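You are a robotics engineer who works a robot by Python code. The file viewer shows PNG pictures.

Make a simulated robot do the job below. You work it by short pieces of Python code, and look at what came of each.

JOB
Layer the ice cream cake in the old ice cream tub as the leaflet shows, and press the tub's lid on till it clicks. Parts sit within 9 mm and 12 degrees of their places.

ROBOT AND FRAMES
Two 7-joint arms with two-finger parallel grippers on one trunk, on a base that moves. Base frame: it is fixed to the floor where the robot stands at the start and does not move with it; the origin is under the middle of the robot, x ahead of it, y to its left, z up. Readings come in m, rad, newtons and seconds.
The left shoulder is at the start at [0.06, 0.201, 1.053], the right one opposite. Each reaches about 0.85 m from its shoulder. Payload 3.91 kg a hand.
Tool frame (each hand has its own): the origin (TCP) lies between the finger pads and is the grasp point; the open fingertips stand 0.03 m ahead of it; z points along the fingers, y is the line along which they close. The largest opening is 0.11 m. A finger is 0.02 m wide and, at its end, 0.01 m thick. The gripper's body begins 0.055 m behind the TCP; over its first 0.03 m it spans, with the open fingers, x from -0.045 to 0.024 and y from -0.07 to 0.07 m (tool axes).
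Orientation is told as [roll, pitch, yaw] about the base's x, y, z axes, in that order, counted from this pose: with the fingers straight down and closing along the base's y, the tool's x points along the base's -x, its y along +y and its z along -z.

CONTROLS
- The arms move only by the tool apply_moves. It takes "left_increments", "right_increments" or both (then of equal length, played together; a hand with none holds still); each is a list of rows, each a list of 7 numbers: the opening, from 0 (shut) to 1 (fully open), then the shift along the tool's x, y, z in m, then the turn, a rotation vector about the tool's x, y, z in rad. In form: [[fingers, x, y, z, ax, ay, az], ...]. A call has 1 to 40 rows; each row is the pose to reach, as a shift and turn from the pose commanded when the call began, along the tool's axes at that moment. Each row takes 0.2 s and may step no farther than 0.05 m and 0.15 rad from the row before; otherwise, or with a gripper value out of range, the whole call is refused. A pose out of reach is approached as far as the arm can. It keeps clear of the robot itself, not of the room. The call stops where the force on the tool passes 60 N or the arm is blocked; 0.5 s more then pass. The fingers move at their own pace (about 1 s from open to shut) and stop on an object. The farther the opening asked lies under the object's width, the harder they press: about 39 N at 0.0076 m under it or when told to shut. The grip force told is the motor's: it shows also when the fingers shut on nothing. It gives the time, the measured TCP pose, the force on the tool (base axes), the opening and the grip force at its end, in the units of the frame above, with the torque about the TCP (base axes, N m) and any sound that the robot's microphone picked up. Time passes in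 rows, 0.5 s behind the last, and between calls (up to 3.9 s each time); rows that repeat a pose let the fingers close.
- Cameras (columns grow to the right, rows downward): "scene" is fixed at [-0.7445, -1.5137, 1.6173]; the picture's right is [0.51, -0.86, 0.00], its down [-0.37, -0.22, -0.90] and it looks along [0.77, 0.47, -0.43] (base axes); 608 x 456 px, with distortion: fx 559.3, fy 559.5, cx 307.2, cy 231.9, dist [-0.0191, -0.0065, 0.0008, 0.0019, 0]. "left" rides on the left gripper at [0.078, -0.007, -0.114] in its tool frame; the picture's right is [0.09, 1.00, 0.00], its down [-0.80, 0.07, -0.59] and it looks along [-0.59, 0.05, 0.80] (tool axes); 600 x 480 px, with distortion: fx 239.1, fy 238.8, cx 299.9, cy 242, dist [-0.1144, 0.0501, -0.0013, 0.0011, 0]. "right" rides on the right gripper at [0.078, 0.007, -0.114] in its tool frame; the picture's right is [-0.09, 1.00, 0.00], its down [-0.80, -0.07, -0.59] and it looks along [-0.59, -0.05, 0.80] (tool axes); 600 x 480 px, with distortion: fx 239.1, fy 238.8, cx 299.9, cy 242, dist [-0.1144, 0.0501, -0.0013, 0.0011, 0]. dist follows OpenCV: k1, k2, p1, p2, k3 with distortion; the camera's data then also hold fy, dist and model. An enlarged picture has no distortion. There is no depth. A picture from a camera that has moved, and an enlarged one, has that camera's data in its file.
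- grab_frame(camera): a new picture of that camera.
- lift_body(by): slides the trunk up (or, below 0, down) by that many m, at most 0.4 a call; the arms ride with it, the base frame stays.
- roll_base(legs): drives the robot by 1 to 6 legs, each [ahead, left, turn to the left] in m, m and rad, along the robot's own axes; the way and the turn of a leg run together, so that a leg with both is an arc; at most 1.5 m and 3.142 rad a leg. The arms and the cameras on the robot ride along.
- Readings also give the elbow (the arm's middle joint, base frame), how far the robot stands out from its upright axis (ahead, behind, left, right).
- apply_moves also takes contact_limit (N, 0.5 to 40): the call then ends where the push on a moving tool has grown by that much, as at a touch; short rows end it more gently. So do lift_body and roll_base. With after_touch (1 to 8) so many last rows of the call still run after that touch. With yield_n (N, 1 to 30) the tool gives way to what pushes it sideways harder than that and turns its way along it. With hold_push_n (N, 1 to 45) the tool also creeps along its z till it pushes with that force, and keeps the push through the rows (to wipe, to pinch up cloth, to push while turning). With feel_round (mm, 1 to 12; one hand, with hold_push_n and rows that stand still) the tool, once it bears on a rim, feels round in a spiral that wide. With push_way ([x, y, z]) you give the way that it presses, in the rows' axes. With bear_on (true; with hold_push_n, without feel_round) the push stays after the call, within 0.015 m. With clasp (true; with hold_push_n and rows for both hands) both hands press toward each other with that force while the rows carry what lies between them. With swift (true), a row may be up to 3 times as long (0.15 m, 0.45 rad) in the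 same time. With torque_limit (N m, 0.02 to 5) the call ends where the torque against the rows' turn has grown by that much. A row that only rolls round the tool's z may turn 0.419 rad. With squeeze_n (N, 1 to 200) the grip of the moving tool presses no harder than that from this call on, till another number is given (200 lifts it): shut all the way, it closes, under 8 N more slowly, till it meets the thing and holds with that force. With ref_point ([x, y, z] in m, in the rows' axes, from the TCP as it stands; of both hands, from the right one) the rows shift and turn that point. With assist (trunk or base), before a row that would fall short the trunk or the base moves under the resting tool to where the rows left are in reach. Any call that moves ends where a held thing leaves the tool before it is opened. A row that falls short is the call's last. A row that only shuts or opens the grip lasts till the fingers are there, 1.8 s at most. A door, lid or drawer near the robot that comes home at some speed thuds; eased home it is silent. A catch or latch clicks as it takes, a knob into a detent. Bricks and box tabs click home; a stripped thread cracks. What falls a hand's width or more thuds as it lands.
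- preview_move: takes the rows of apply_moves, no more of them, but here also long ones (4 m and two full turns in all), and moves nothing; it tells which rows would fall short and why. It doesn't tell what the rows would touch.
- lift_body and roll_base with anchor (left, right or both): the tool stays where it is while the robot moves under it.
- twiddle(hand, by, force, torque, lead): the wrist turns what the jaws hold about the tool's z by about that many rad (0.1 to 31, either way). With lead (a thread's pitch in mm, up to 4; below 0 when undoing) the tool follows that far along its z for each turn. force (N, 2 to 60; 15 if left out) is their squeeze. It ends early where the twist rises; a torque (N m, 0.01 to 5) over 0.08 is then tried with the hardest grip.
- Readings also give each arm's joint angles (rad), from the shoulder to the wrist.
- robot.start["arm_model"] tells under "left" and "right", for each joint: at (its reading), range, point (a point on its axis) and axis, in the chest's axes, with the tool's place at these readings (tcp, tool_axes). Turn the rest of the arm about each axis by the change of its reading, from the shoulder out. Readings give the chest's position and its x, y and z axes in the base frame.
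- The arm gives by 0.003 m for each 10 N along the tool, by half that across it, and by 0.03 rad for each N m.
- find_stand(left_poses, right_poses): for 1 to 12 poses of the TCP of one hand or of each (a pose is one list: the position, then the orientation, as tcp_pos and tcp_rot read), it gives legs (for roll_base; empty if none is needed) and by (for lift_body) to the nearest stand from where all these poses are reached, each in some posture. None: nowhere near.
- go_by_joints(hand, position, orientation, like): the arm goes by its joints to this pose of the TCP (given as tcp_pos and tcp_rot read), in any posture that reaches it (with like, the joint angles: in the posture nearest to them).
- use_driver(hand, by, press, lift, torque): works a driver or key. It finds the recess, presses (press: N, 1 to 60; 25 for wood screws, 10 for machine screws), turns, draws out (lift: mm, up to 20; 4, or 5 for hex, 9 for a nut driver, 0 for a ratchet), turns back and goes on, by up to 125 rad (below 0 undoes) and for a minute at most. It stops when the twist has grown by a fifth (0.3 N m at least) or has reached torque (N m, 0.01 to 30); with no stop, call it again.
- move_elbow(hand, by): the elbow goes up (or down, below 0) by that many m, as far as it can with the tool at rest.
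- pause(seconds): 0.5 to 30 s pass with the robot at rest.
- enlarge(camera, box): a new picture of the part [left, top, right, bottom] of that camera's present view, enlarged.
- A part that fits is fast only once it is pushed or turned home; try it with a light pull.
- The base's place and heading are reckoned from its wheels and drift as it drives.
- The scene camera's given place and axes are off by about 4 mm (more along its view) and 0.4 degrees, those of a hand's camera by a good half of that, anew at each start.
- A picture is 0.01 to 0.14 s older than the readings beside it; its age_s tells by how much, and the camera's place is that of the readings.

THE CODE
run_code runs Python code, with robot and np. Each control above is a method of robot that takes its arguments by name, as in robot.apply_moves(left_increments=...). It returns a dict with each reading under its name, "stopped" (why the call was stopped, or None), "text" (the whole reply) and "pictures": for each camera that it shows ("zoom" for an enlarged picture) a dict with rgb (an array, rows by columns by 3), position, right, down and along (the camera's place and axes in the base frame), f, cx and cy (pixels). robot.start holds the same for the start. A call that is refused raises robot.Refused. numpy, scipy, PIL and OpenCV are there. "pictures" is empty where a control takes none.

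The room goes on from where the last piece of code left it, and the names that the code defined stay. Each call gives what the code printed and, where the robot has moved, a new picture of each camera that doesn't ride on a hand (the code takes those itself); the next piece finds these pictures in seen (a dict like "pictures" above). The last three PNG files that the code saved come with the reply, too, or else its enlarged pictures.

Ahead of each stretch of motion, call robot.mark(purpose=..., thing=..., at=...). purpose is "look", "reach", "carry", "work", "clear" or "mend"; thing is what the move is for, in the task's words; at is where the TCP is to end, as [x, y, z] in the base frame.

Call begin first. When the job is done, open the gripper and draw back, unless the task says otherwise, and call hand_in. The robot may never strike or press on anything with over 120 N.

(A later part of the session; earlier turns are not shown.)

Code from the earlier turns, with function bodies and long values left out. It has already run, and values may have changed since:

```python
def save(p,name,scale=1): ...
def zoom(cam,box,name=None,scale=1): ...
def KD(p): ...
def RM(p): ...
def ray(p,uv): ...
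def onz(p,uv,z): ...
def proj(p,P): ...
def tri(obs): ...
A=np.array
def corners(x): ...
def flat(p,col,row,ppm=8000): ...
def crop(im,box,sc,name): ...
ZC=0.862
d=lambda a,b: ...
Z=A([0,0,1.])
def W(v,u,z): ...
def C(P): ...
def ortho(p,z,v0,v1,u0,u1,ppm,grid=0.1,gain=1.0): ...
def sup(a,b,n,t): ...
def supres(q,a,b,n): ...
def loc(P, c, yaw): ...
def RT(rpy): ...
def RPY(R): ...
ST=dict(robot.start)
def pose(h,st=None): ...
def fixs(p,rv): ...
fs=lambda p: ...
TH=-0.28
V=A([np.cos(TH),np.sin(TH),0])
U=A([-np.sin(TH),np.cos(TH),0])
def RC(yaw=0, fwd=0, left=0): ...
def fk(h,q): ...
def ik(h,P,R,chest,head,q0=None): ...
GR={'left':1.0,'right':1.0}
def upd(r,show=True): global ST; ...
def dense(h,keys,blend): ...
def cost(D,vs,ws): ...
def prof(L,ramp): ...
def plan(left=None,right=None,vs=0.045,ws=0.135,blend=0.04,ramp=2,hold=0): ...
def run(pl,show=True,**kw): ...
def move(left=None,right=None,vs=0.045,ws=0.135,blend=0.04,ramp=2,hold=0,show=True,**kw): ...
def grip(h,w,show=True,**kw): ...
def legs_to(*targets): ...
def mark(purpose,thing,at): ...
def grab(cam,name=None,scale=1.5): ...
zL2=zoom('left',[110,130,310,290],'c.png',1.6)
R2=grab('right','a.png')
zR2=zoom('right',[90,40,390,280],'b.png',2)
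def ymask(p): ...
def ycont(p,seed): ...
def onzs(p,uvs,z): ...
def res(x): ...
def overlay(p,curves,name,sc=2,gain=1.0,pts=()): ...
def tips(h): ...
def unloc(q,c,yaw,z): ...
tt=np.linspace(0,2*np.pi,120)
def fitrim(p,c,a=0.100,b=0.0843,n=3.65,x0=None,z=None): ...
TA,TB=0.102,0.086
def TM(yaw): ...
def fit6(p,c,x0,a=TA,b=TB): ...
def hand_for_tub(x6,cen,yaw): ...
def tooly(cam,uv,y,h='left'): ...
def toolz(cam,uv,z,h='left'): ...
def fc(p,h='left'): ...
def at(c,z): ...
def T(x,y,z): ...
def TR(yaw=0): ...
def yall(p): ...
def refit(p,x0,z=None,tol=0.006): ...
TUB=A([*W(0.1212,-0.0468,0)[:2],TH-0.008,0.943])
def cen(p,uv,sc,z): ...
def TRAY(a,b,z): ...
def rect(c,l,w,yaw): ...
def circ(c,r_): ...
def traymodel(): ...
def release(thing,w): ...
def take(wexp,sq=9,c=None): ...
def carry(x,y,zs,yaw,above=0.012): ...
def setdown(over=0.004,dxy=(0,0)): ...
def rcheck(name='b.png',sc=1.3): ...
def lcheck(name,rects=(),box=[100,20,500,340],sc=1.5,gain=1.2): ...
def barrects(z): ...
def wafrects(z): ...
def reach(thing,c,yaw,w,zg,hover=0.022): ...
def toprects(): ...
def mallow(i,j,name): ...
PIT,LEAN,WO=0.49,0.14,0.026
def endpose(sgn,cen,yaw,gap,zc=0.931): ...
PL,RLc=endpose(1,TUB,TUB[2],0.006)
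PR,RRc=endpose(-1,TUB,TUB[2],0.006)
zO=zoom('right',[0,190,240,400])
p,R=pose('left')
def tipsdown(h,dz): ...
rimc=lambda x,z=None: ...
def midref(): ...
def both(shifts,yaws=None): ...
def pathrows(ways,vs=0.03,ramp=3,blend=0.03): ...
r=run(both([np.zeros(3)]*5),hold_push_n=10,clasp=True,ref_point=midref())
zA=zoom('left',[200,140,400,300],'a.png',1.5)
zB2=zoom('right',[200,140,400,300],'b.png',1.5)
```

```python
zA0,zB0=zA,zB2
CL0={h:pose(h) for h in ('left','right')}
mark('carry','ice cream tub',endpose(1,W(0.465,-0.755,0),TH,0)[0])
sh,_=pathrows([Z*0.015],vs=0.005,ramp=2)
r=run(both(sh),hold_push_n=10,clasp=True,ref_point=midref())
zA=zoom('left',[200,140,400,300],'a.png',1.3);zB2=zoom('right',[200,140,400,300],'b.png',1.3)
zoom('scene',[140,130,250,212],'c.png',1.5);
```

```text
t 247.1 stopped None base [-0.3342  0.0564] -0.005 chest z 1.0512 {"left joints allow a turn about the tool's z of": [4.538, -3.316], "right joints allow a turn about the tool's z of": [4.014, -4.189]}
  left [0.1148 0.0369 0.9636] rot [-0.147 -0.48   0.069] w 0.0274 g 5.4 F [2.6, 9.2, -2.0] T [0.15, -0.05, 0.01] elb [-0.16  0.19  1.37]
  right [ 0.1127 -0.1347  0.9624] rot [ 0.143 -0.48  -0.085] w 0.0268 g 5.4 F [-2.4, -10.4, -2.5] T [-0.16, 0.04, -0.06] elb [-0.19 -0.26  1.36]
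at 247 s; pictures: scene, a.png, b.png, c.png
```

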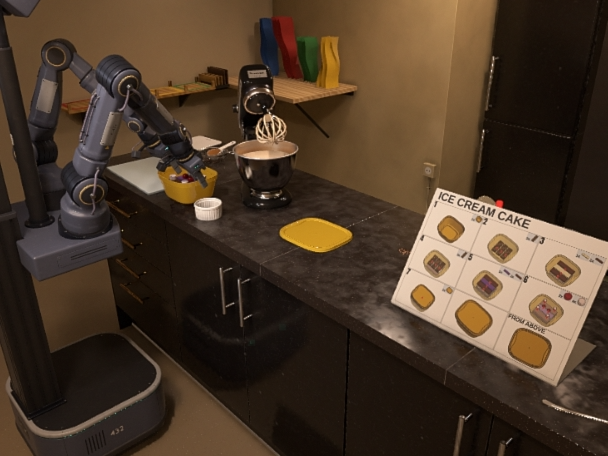

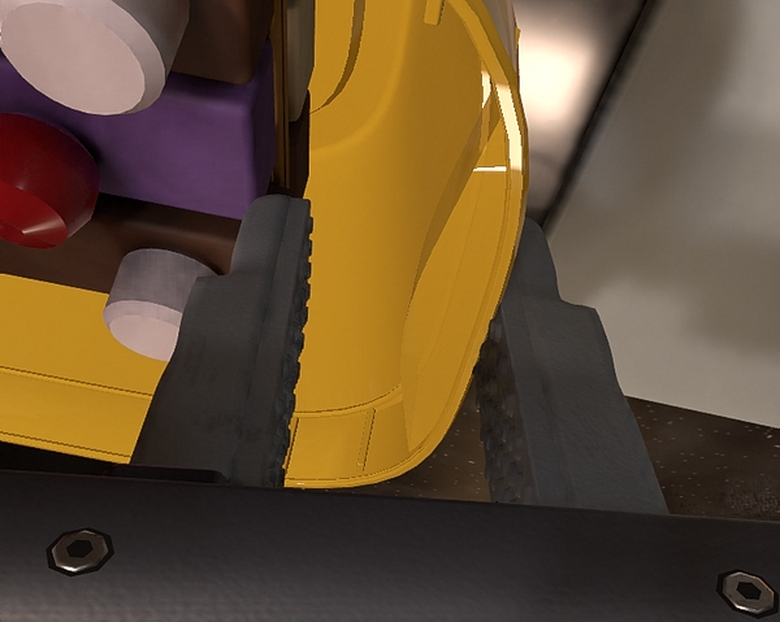

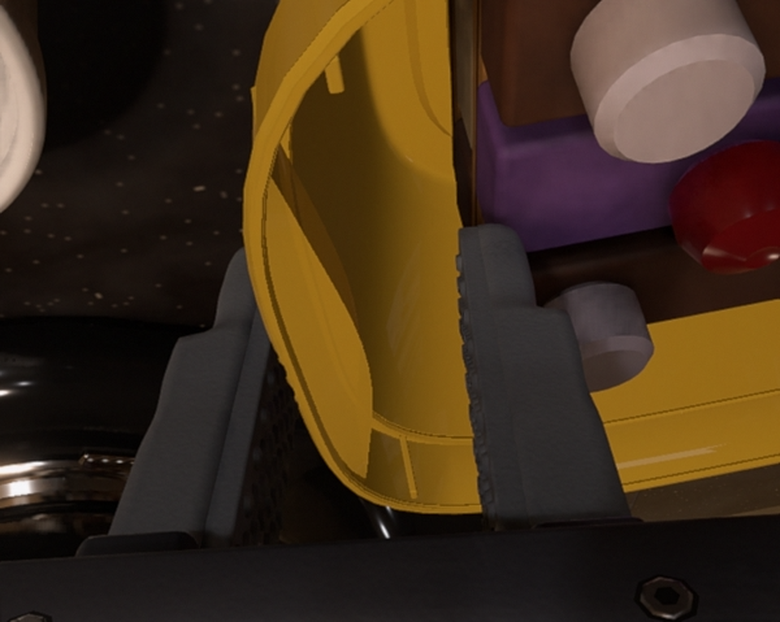

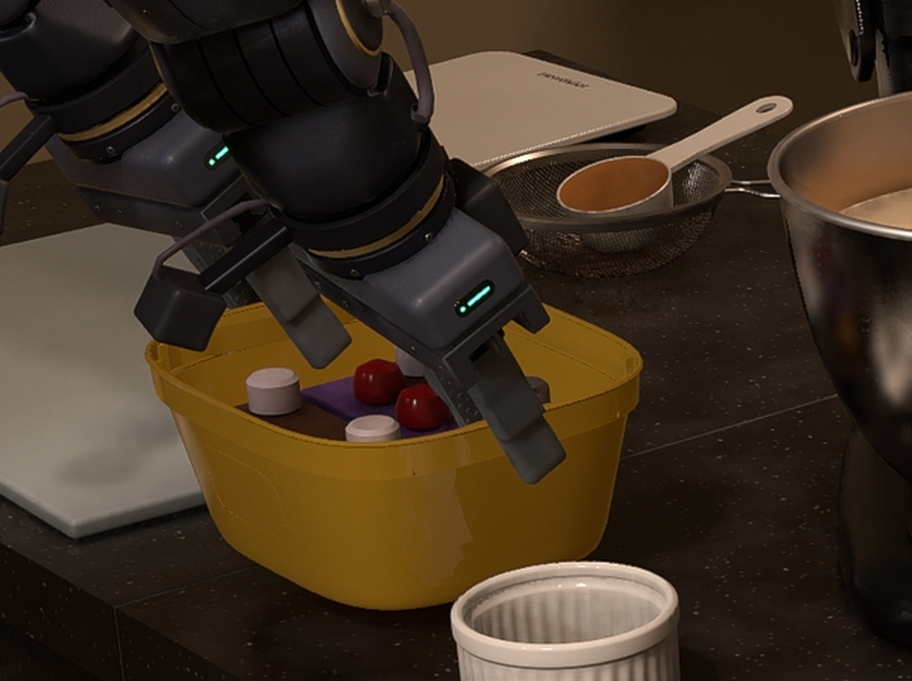

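```python
sh,_=pathrows([Z*0.065+U*0.03],vs=0.015,ramp=2)
r=run(both(sh),hold_push_n=13,clasp=True,ref_point=midref())
def slip():
    out=[]
    for h,z0 in (('left',zA0),('right',zB0)):
        z1=zoom(h,[200,140,400,300])
        def red(p):
            a=A(p['rgb']).astype(float);m=(a[...,0]>2.8*a[...,1])&(a[...,0]>45)&(a[...,0]>2.8*a[...,2]);ys,xs=np.nonzero(m);return A([np.median(xs),np.median(ys)])
        out.append(red(z1)-red(z0))
    return A(out)
s_=slip();print(s_)
assert not r['stopped'] and np.abs(s_).max()<12 and ST['left_force'][2]+ST['right_force'][2]<-2
r=upd(robot.roll_base(legs=legs_to((-0.41,-0.02,0),(-0.41,-0.57,0),(-0.285,-0.665,0))))
print(slip())
L11=grab('left','a.png');R11=grab('right','b.png');zoom('scene',[230,90,470,270],'c.png',1.6);
```

```text
t 248.9 stopped None base [-0.3342  0.0564] -0.005 chest z 1.0511 {"left joints allow a turn about the tool's z of": [4.363, -3.316], "right joints allow a turn about the tool's z of": [2.269, -4.189]}
  left [0.1147 0.0666 1.0284] rot [-0.142 -0.477  0.068] w 0.0277 g 6.6 F [3.9, 12.1, -2.6] T [0.24, -0.09, 0.05] elb [-0.19  0.25  1.38]
  right [ 0.1121 -0.104   1.0268] rot [ 0.142 -0.48  -0.084] w 0.0276 g 6.1 F [-4.7, -12.1, -2.0] T [-0.2, 0.12, -0.05] elb [-0.22 -0.26  1.36]
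[[1.  1.5]
 [0.  3. ]]
t 276.4 stopped None base [-0.2884 -0.6699] 0.0 chest z 1.0516 {}
  left [ 0.1644 -0.6606  1.0276] rot [-0.142 -0.477  0.068] w 0.0277 g 6.2 F [3.8, 12.2, -2.6] T [0.26, -0.09, 0.06] elb [-0.14 -0.48  1.38]
  right [ 0.1616 -0.8316  1.0266] rot [ 0.142 -0.48  -0.084] w 0.0276 g 6.7 F [-3.6, -11.7, -2.2] T [-0.24, 0.06, -0.03] elb [-0.17 -0.99  1.36]
[[ 5.   0.5]
 [-4.   3. ]]
at 276 s; pictures: scene, a.png, b.png, c.png
```

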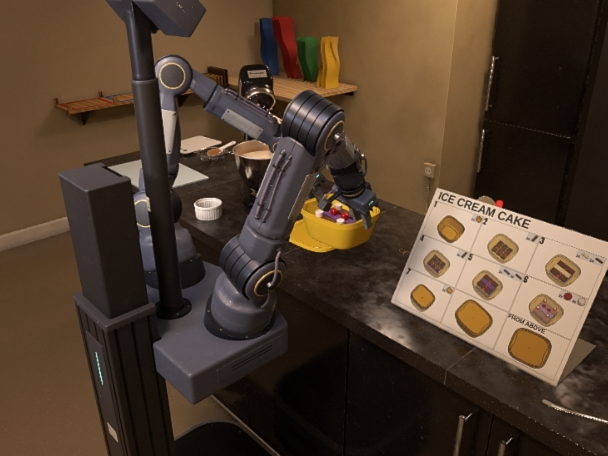

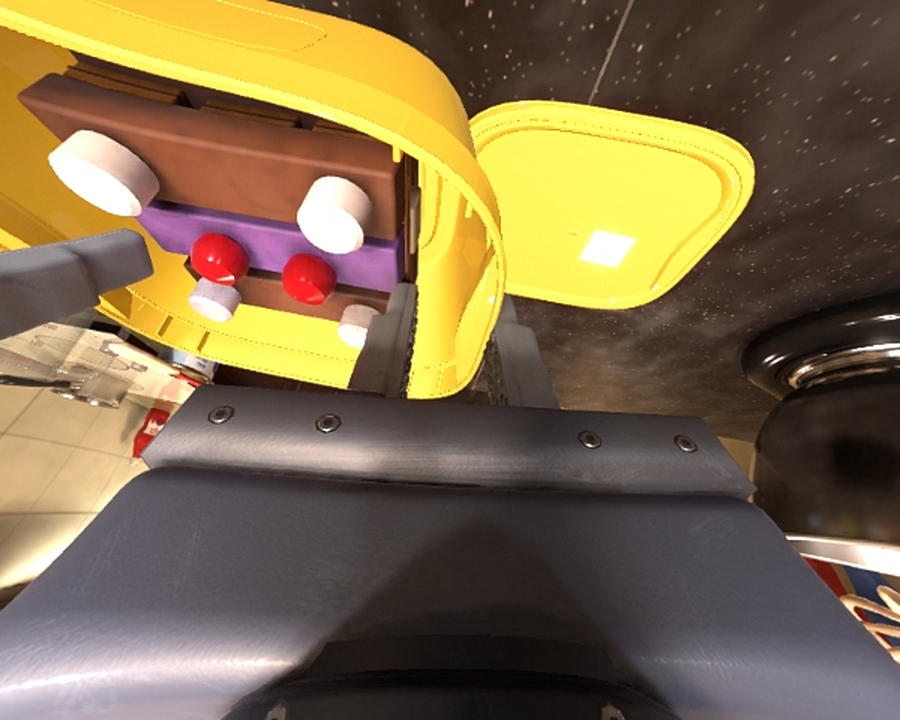

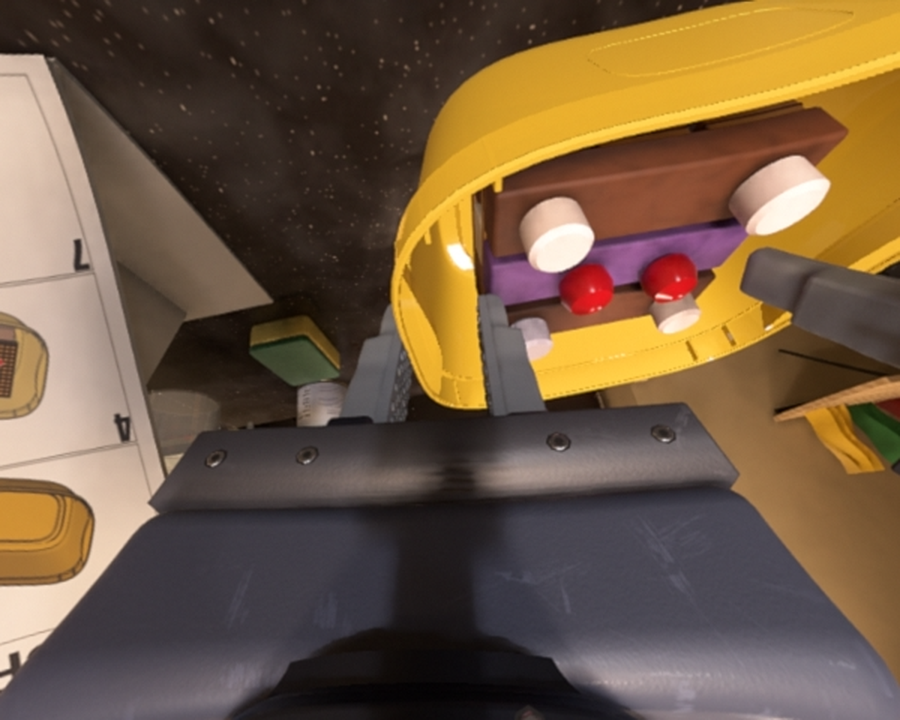

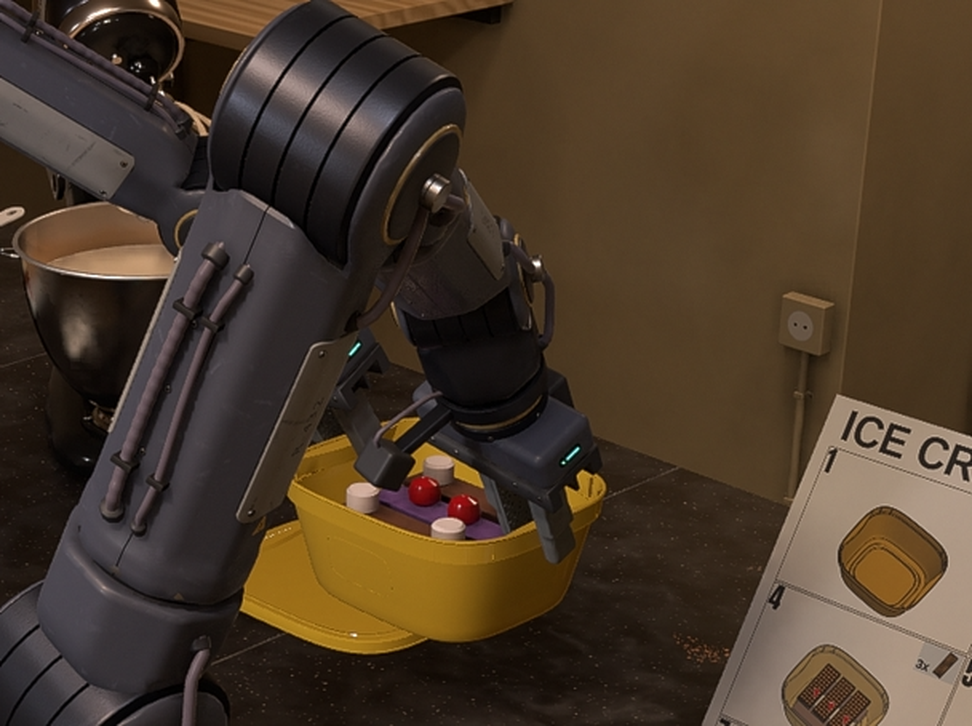

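```python
dot=C(onz(fc(L11),A([573,234])/1.5,0.867));print('dot now',dot,'before',C(onz(fc(zL2),A([527,427])/1.6,0.867)),C(onz(fc(R2,'right'),A([619,397])/1.5,0.867)))
print('seam',C(onzs(fc(L11),A([(632,2),(590,103)])/1.5,0.861)))
print('leaflet',C(onzs(fc(R11,'right'),A([(48,58),(273,302),(308,317)])/1.5,0.861)))
pl_,_=pose('left');pr_,_=pose('right')
TC0=at(TUB,0.944)-(CL0['left'][0]+CL0['right'][0])/2
cur=(pl_+pr_)/2+TC0;print('tub now',C(cur))
goal=W(0.467,-0.758,0.944)
dv=goal-cur
sh,_=pathrows([at(dv,-0.045),dv+Z*0.008],vs=0.03,ramp=3,blend=0.03)
print(len(sh),robot.preview_move(**both(list(sh)+[dv-Z*0.003]))['text'])
```

```text
dot now [ 0.2418 -0.5853  0.867 ] before [ 0.2485 -0.5776  0.867 ] [ 0.2439 -0.5769  0.867 ]
seam [[ 0.1098 -0.6088  0.861 ]
 [ 0.1518 -0.6095  0.861 ]]
leaflet [[ 0.1043 -0.99    0.861 ]
 [ 0.2981 -0.9918  0.861 ]
 [ 0.3326 -0.9717  0.861 ]]
tub now [ 0.1708 -0.7436  1.0228]
14 every row is in reach
at 276 s; pictures: scene
```

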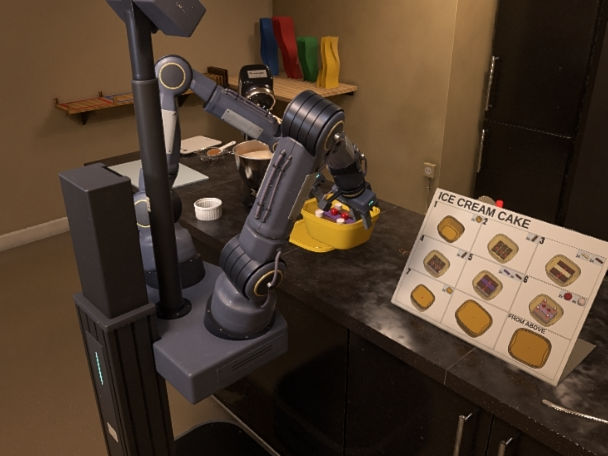

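```python
goal=W(0.462,-0.763,0.944);dv=goal-cur
mark('carry','ice cream tub',pl_+dv)
sh,_=pathrows([at(dv,-0.045),dv+Z*0.008],vs=0.024,ramp=3,blend=0.03)
r=run(both(sh),hold_push_n=13,clasp=True,ref_point=midref());print(slip())
L12=grab('left','a.png',1.2);R12=grab('right','b.png',1.2);zoom('scene',[270,90,510,270],'c.png',1.8);
```

```text
t 280.3 stopped None base [-0.2885 -0.67  ] 0.0 chest z 1.0505 {"left joints allow a turn about the tool's z of": [3.665, -2.793], "right joints allow a turn about the tool's z of": [3.142, -3.491]}
  left [ 0.4557 -0.6801  0.9583] rot [-0.144 -0.482  0.068] w 0.0277 g 6.8 F [3.5, 10.7, -2.3] T [0.27, -0.08, 0.06] elb [ 0.07 -0.54  1.19]
  right [ 0.4553 -0.8517  0.959 ] rot [ 0.142 -0.484 -0.084] w 0.0276 g 6.6 F [-3.9, -12.8, -2.8] T [-0.24, 0.07, -0.05] elb [ 0.06 -0.95  1.21]
[[ 6.   0.5]
 [-4.   4. ]]
at 280 s; pictures: scene, a.png, b.png, c.png
```

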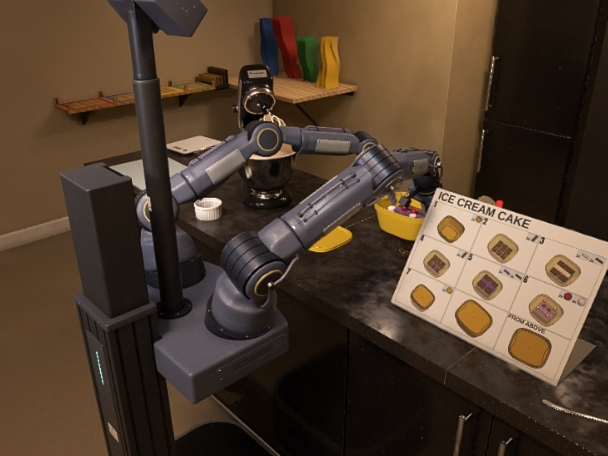

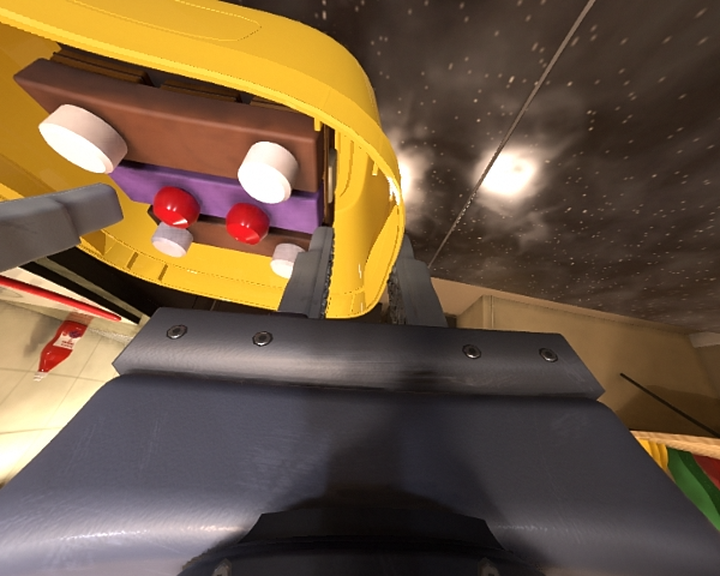

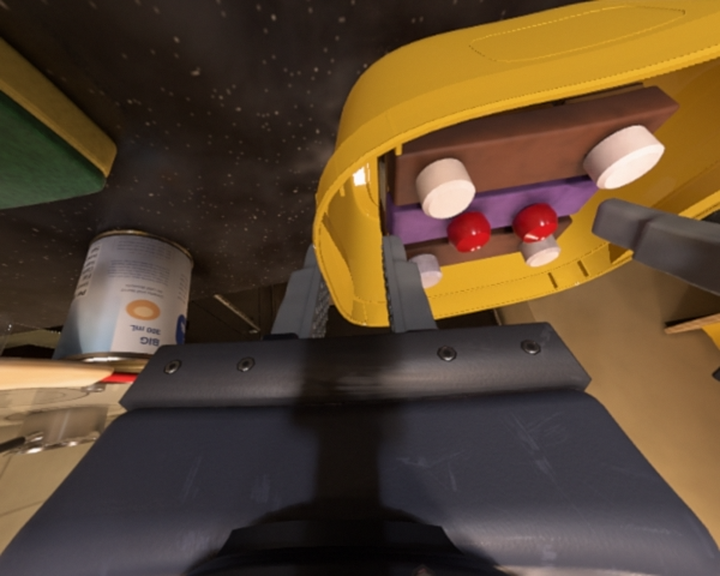

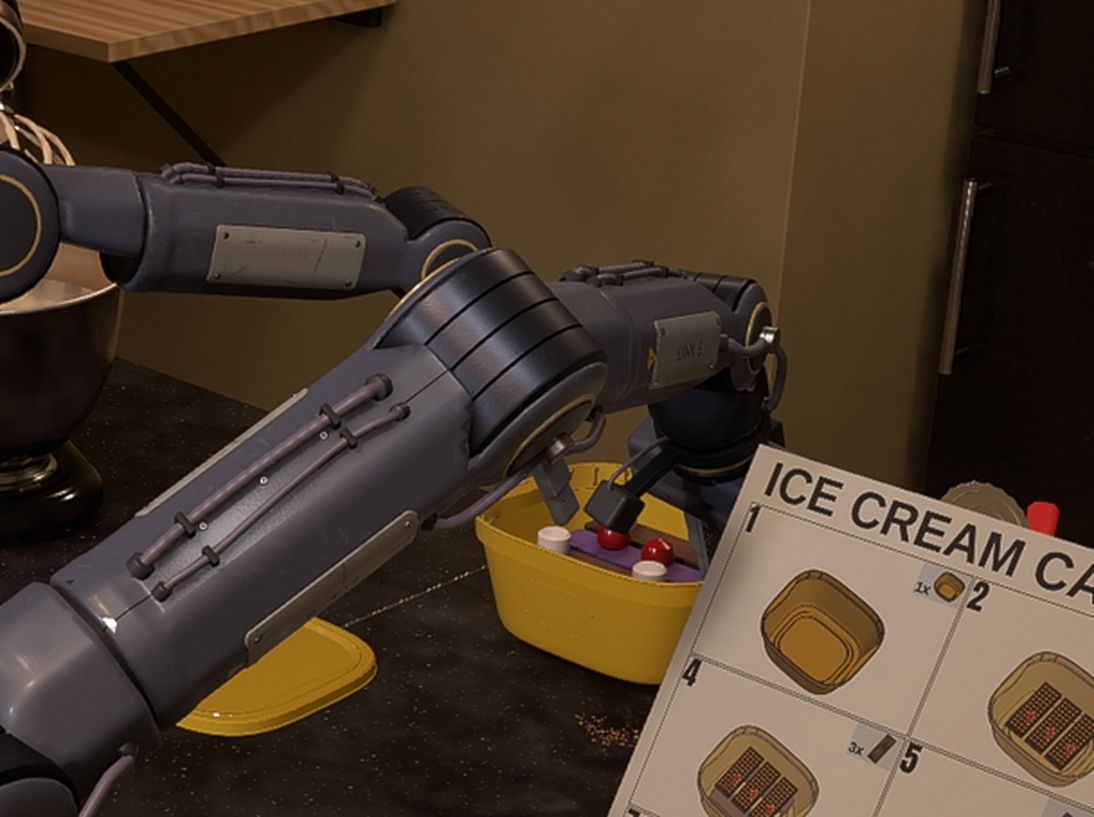

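```python
sh,_=pathrows([-Z*0.0115],vs=0.003,ramp=1)
r=run(both(list(sh)+[sh[-1]]*2),hold_push_n=9,clasp=True,ref_point=midref());print(slip())
```

```text
t 281.9 stopped None base [-0.2885 -0.67  ] 0.0 chest z 1.0506 {'left_mean force': [2.12, 8.85, 1.19], 'right_mean force': [-2.79, -8.91, 0.46], "left joints allow a turn about the tool's z of": [3.665, -2.793], "right joints allow a turn about the tool's z of": [3.142, -3.491]}
  left [ 0.4556 -0.6797  0.9508] rot [-0.148 -0.484  0.071] w 0.027 g 5.4 F [1.6, 9.5, 1.0] T [0.24, -0.01, 0.03] elb [ 0.07 -0.54  1.19]
  right [ 0.4542 -0.8526  0.9487] rot [ 0.146 -0.484 -0.086] w 0.0268 g 4.7 F [-2.3, -8.8, 0.3] T [-0.19, 0.08, -0.05] elb [ 0.06 -0.95  1.21]
[[ 4.  -1.5]
 [-2.   4. ]]
at 282 s; pictures: scene, 306_zoom.png, 307_zoom.png
```

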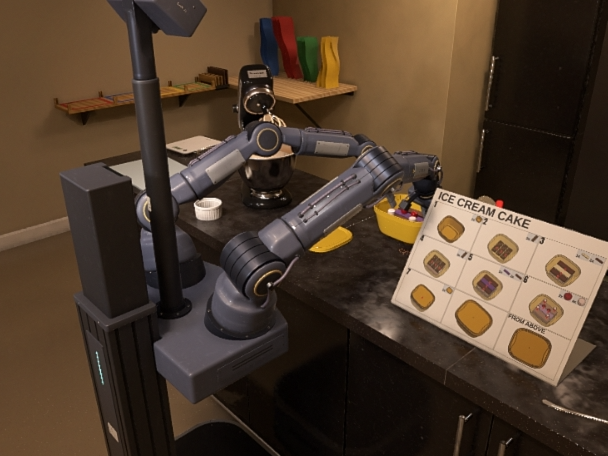

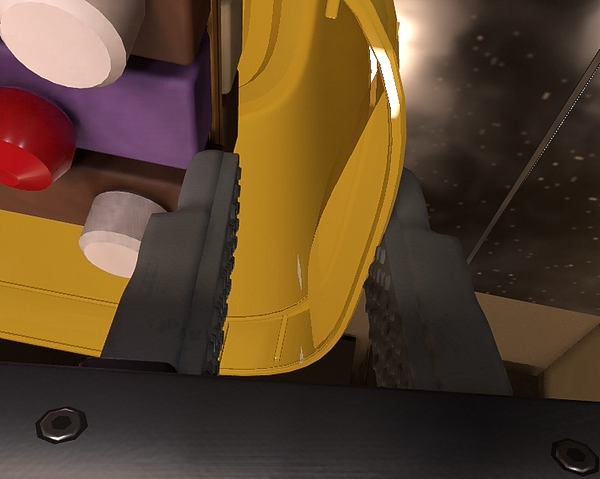

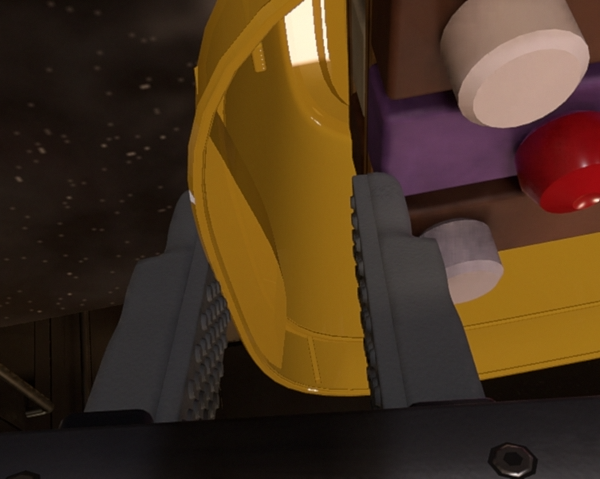

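```python
pl_,Rl=pose('left');pr_,Rr=pose('right')
mark('clear','ice cream tub',pl_+U*0.02+Z*0.08-V*0.035)
r=run({'left_increments':[[GR['left'],*(Rl.T@(U*s_)),0,0,0] for s_ in (0.003,0.007)],'right_increments':[[GR['right'],*(Rr.T@(-U*s_)),0,0,0] for s_ in (0.003,0.007)]})
assert np.linalg.norm(ST['left_force'])<2.5 and np.linalg.norm(ST['right_force'])<2.5
pl_,Rl=pose('left');pr_,Rr=pose('right')
r=move(left=[(pl_+Z*0.05,None,None),(pl_+Z*0.08-V*0.035+U*0.012,None,None)],right=[(pr_+Z*0.05,None,None),(pr_+Z*0.08-V*0.035+U*0.012,None,None)],vs=0.025,blend=0.012)
zTL=zoom('left',[40,60,360,316]);zTR=zoom('right',[240,60,560,316])
x0=A([*W(0.462,-0.765,0)[:2],TH,0.943])
xl,e,n=refit(fc(zTL),x0);print(C([*xl[:2],0]),xl[2]-TH,xl[3],e,n)
xr,e,n=refit(fc(zTR,'right'),x0);print(C([*xr[:2],0]),xr[2]-TH,xr[3],e,n)
TUBold=TUB.copy();TUB=xl.copy()
overlay(fc(zTL),[rimc(xl)]+toprects()+barrects(0.917),'a.png',2,1.2)
TUB=xr.copy();overlay(fc(zTR,'right'),[rimc(xr)]+toprects(),'b.png',2,1.2);TUB=xl.copy()
```

```text
t 282.6 stopped None base [-0.2884 -0.67  ] 0.0 chest z 1.0504 {"left joints allow a turn about the tool's z of": [3.665, -2.793], "right joints allow a turn about the tool's z of": [3.142, -3.491]}
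  left [ 0.4547 -0.6787  0.9489] rot [-0.159 -0.481  0.066] w 0.0264 g 0.1 F [0.2, 0.0, 0.2] T [0.06, 0.0, -0.02] elb [ 0.07 -0.54  1.2 ]
  right [ 0.454  -0.8533  0.948 ] rot [ 0.157 -0.486 -0.085] w 0.026 g 0.3 F [-0.2, -0.9, 0.3] T [-0.01, 0.0, 0.03] elb [ 0.06 -0.95  1.2 ]
t 284.3 stopped None base [-0.2884 -0.67  ] 0.0 chest z 1.0505 {"left joints allow a turn about the tool's z of": [3.665, -2.793], "right joints allow a turn about the tool's z of": [3.316, -3.491]}
  left [ 0.4185 -0.6637  1.029 ] rot [-0.156 -0.484  0.069] w 0.0265 g 2.4 F [1.0, 3.3, -2.1] T [0.03, 0.02, 0.01] elb [ 0.04 -0.52  1.26]
  right [ 0.4185 -0.8436  1.0273] rot [ 0.154 -0.485 -0.083] w 0.0265 g 2.2 F [0.5, -3.2, -2.1] T [-0.06, 0.03, 0.05] elb [ 0.02 -0.96  1.26]
[ 0.4551 -0.7598  0.    ] 0.08840345804578006 0.9449002261231493 0.6387326235256803 196
[ 0.4671 -0.7621  0.    ] -0.14688036858943865 0.9405268988691946 0.3577133534436768 141
at 284 s; pictures: scene, a.png, b.png
```

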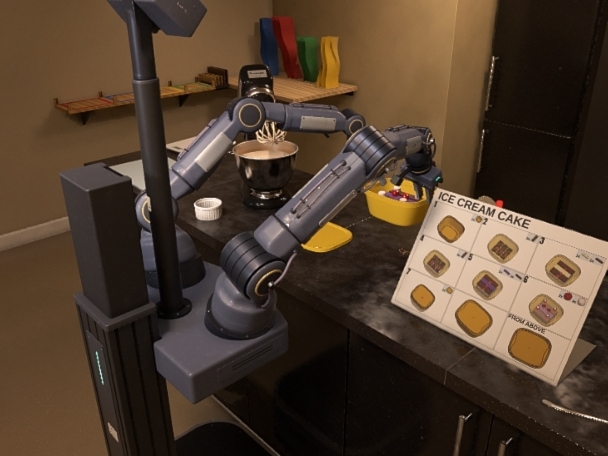

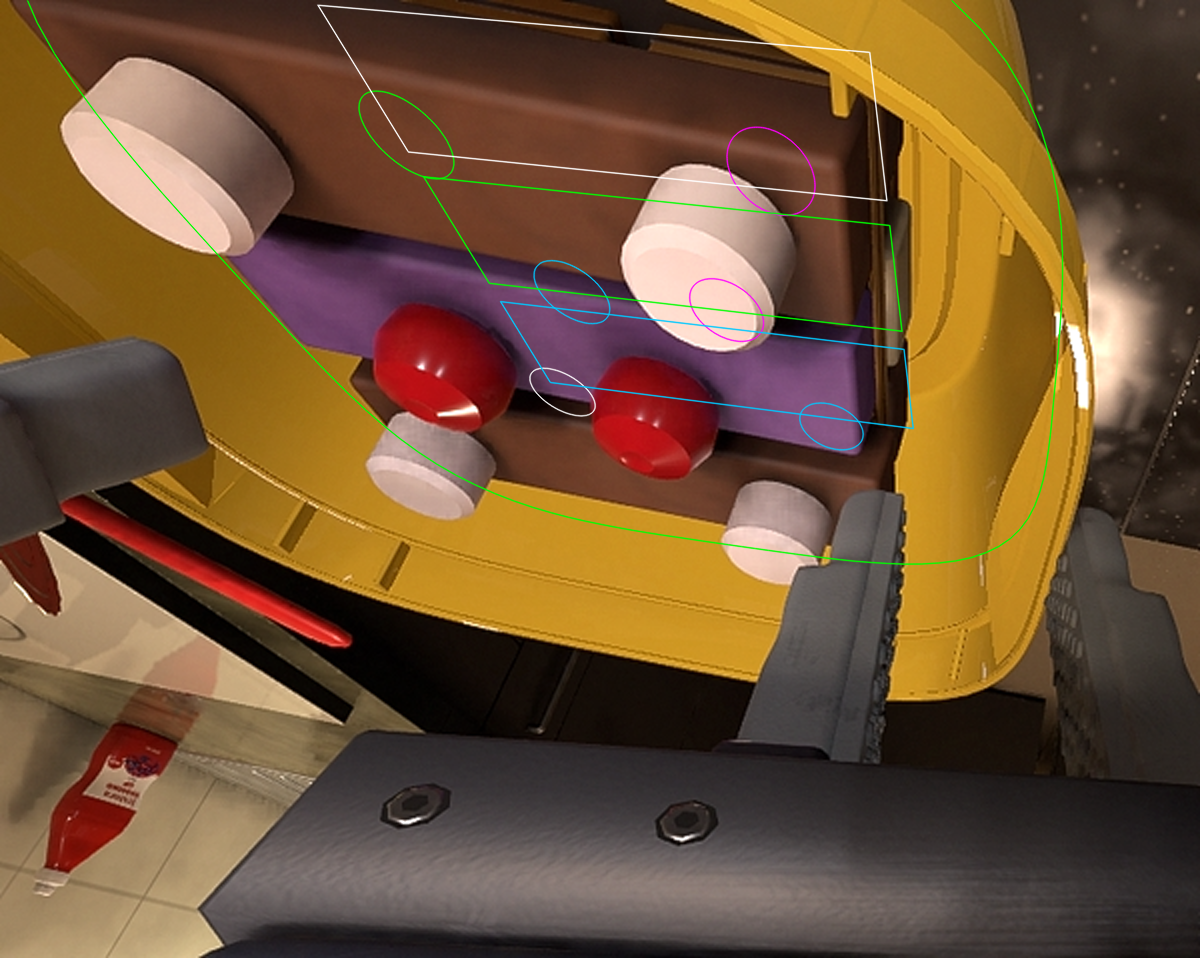

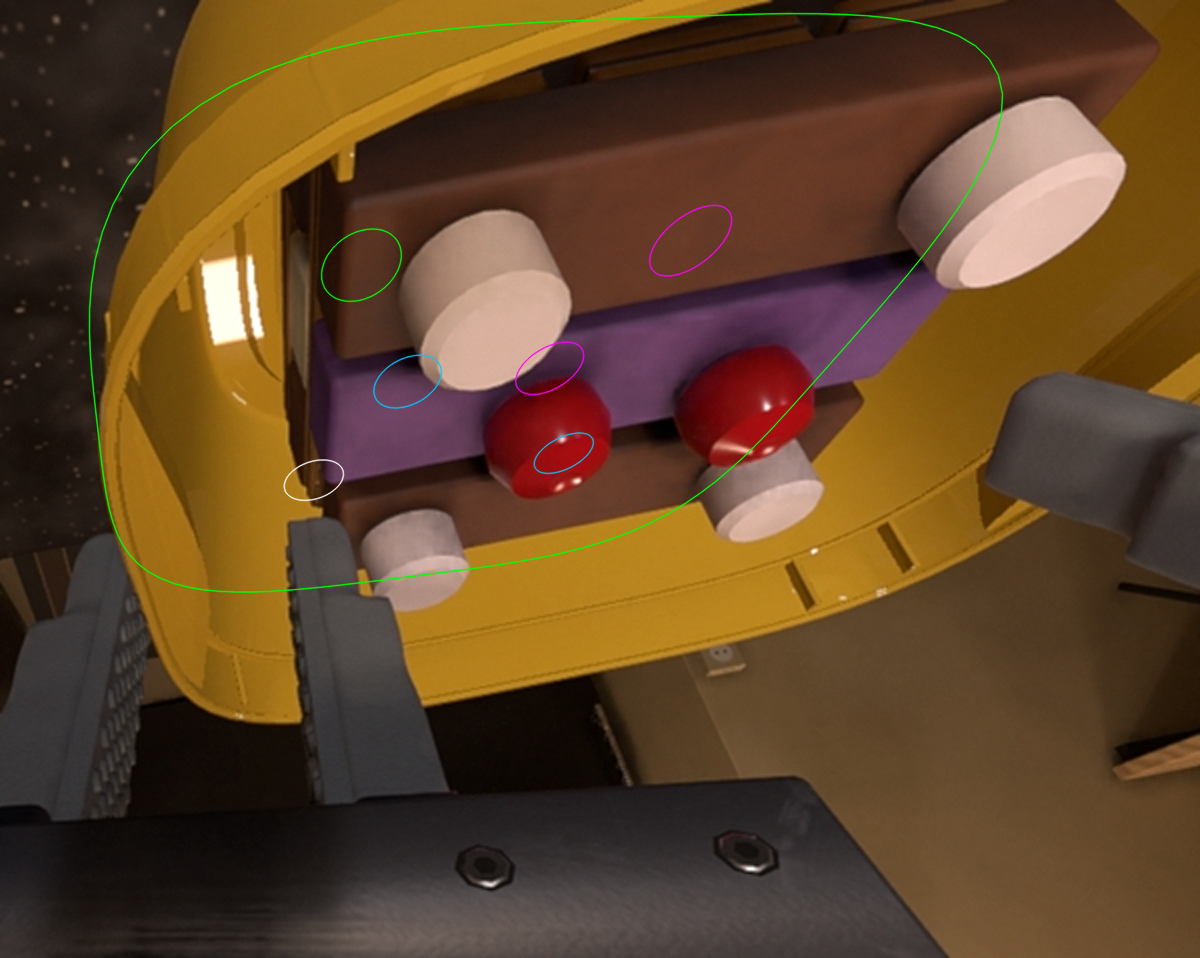

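```python
pl_,Rl=pose('left');pr_,Rr=pose('right')
cur=(pl_+pr_)/2+TC0;dv=goal-cur
mark('mend','ice cream tub',pl_+dv)
sh,_=pathrows([at(dv,-0.04),dv+Z*0.009],vs=0.014,ramp=2,blend=0.015)
r=run(both([np.zeros(3)]*2+list(sh)),hold_push_n=12,clasp=True,ref_point=midref())
assert not r['stopped']
sh,_=pathrows([-Z*0.0105],vs=0.003,ramp=1)
r=run(both(list(sh)+[sh[-1]]*2),hold_push_n=9,clasp=True,ref_point=midref());print(slip())
```

```text
t 287.0 stopped None base [-0.2885 -0.67  ] 0.0 chest z 1.0514 {"left joints allow a turn about the tool's z of": [3.665, -2.793], "right joints allow a turn about the tool's z of": [3.142, -3.491]}
  left [ 0.4538 -0.6783  0.9612] rot [-0.141 -0.491  0.068] w 0.0272 g 4.8 F [3.5, 11.2, 5.6] T [0.36, -0.18, 0.08] elb [ 0.07 -0.54  1.2 ]
  right [ 0.4549 -0.8531  0.9622] rot [ 0.139 -0.49  -0.083] w 0.0272 g 6.3 F [-5.1, -10.9, 6.5] T [-0.48, 0.14, -0.1] elb [ 0.06 -0.95  1.21]
t 288.6 stopped None base [-0.2885 -0.67  ] 0.0 chest z 1.0512 {'left_mean force': [1.69, 7.6, 3.04], 'right_mean force': [-3.32, -7.63, 3.63], "left joints allow a turn about the tool's z of": [3.665, -2.793], "right joints allow a turn about the tool's z of": [3.142, -3.491]}
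  left [ 0.4566 -0.6783  0.9513] rot [-0.149 -0.485  0.068] w 0.0274 g 4.8 F [1.9, 9.5, 3.4] T [0.25, -0.04, 0.03] elb [ 0.07 -0.54  1.2 ]
  right [ 0.4551 -0.8519  0.9498] rot [ 0.148 -0.488 -0.086] w 0.027 g 4.1 F [-2.7, -7.8, 2.8] T [-0.2, 0.06, -0.03] elb [ 0.06 -0.95  1.21]
[[ 5.   1.5]
 [-2.   0. ]]
at 289 s; pictures: scene, 316_zoom.png, 317_zoom.png
```

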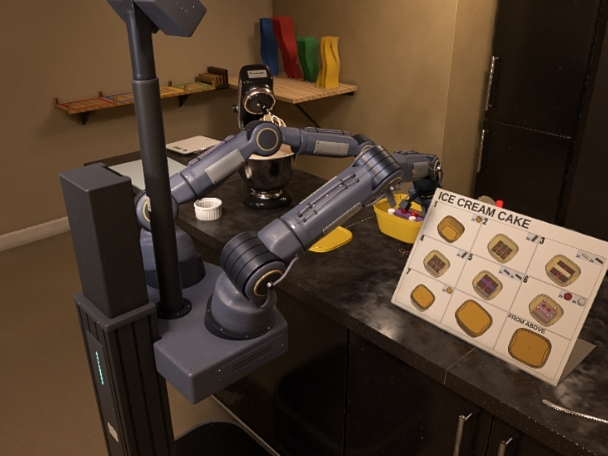

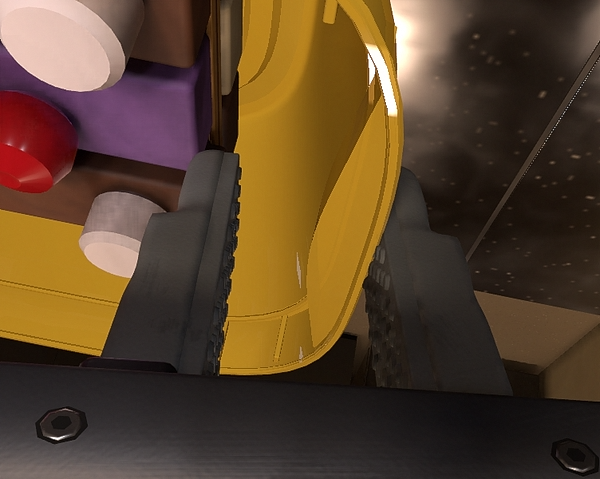

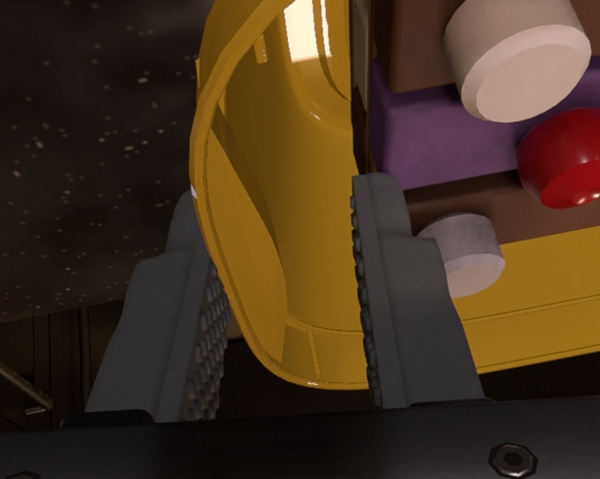

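```python
pl_,Rl=pose('left');pr_,Rr=pose('right')
mark('clear','ice cream tub',pl_+U*0.02+Z*0.08-V*0.035)
r=run({'left_increments':[[GR['left'],*(Rl.T@(U*s_+Z*0.002)),0,0,0] for s_ in (0.004,0.008,0.012)],'right_increments':[[GR['right'],*(Rr.T@(-U*s_+Z*0.002)),0,0,0] for s_ in (0.004,0.008,0.012)]})
zoom('left',[200,140,400,300],'a.png',1.2);zoom('right',[200,140,400,300],'b.png',1.2);
```

```text
t 289.7 stopped None base [-0.2884 -0.67  ] 0.0 chest z 1.0519 {"left joints allow a turn about the tool's z of": [3.665, -2.793], "right joints allow a turn about the tool's z of": [3.142, -3.491]}
  left [ 0.454  -0.6725  0.9482] rot [-0.159 -0.484  0.07 ] w 0.0262 g 0.0 F [-0.5, 0.5, 0.6] T [-0.02, -0.01, 0.02] elb [ 0.07 -0.54  1.2 ]
  right [ 0.4541 -0.8584  0.9475] rot [ 0.162 -0.486 -0.084] w 0.0258 g 0.1 F [-0.1, -0.3, 0.1] T [-0.02, 0.0, -0.04] elb [ 0.06 -0.96  1.21]
at 290 s; pictures: scene, a.png, b.png
```

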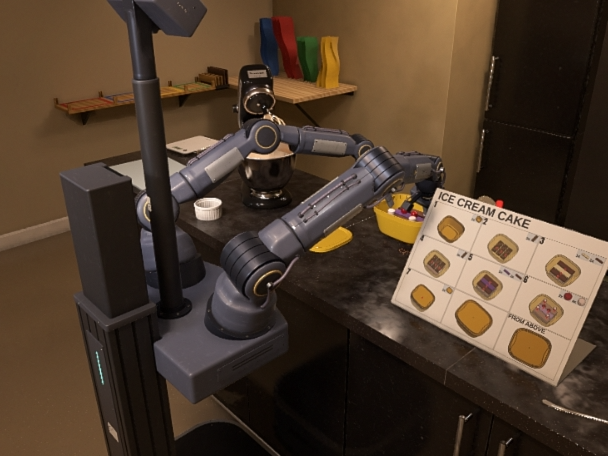

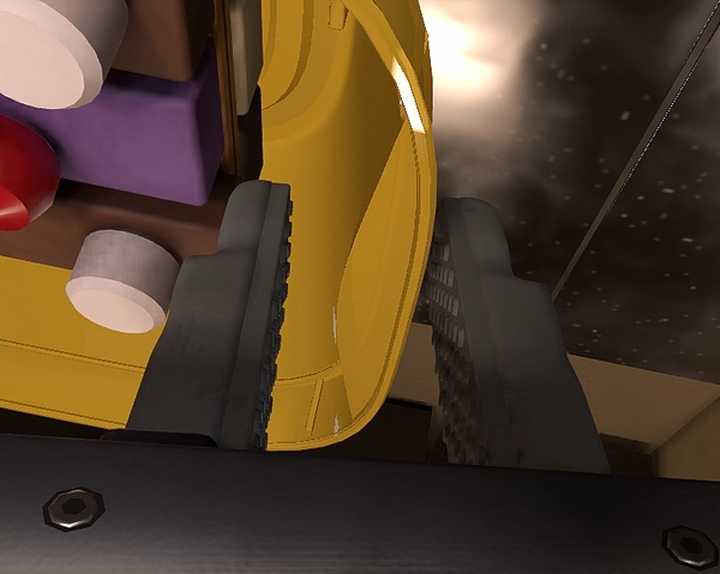

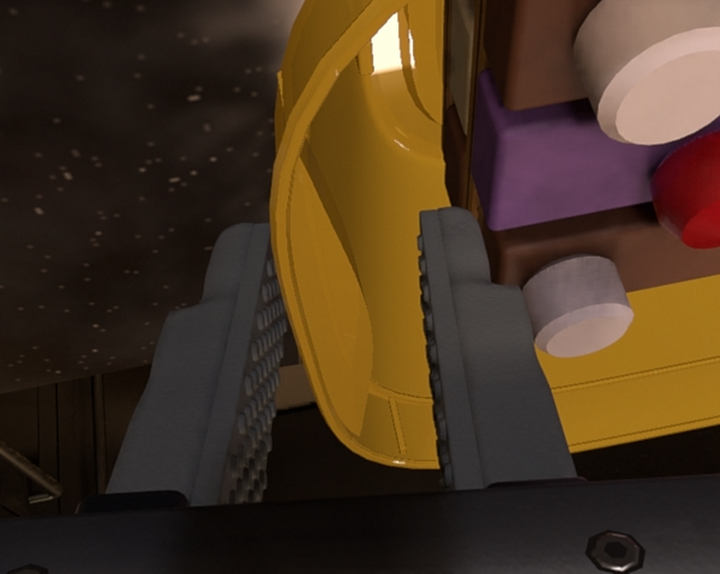

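```python
pl_,Rl=pose('left');pr_,Rr=pose('right')
r=move(left=[(pl_+Z*0.008+U*0.003,None,None),(pl_+Z*0.05+U*0.006,None,None),(pl_+Z*0.085-V*0.035+U*0.018,None,None)],right=[(pr_+Z*0.008-U*0.003,None,None),(pr_+Z*0.05-U*0.006,None,None),(pr_+Z*0.085-V*0.035+U*0.008,None,None)],vs=0.022,blend=0.012)
zTL=zoom('left',[40,50,360,306]);zTR=zoom('right',[240,50,560,306])
x0=A([*W(0.462,-0.764,0)[:2],TH,0.943])
xl,e,n=refit(fc(zTL),x0);print(C([*xl[:2],0]),xl[2]-TH,xl[3],e,n)
xr,e,n=refit(fc(zTR,'right'),x0);print(C([*xr[:2],0]),xr[2]-TH,xr[3],e,n)
TUB=xl.copy()
overlay(fc(zTL),[rimc(xl)]+toprects()+barrects(0.917),'a.png',2,1.2)
TUB=xr.copy();overlay(fc(zTR,'right'),[rimc(xr)]+toprects(),'b.png',2,1.2);TUB=xl.copy()
```

```text
t 291.7 stopped None base [-0.2884 -0.67  ] 0.0 chest z 1.0519 {"left joints allow a turn about the tool's z of": [3.665, -2.967], "right joints allow a turn about the tool's z of": [3.316, -3.491]}
  left [ 0.4199 -0.6545  1.0333] rot [-0.159 -0.484  0.07 ] w 0.0262 g 0.1 F [-0.3, -0.5, -0.3] T [0.03, -0.03, -0.01] elb [ 0.03 -0.51  1.26]
  right [ 0.419  -0.8513  1.0324] rot [ 0.16  -0.486 -0.084] w 0.0258 g 0.0 F [-0.2, -0.7, 0.5] T [-0.01, 0.02, 0.01] elb [ 0.02 -0.96  1.26]
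[ 0.4631 -0.7673  0.    ] -0.013220065730872754 0.9420591878155402 0.2553429779236953 653
[ 0.4619 -0.7655  0.    ] 0.006035909447314414 0.9461497445981792 0.43666098654248375 902
at 292 s; pictures: scene, a.png, b.png
```

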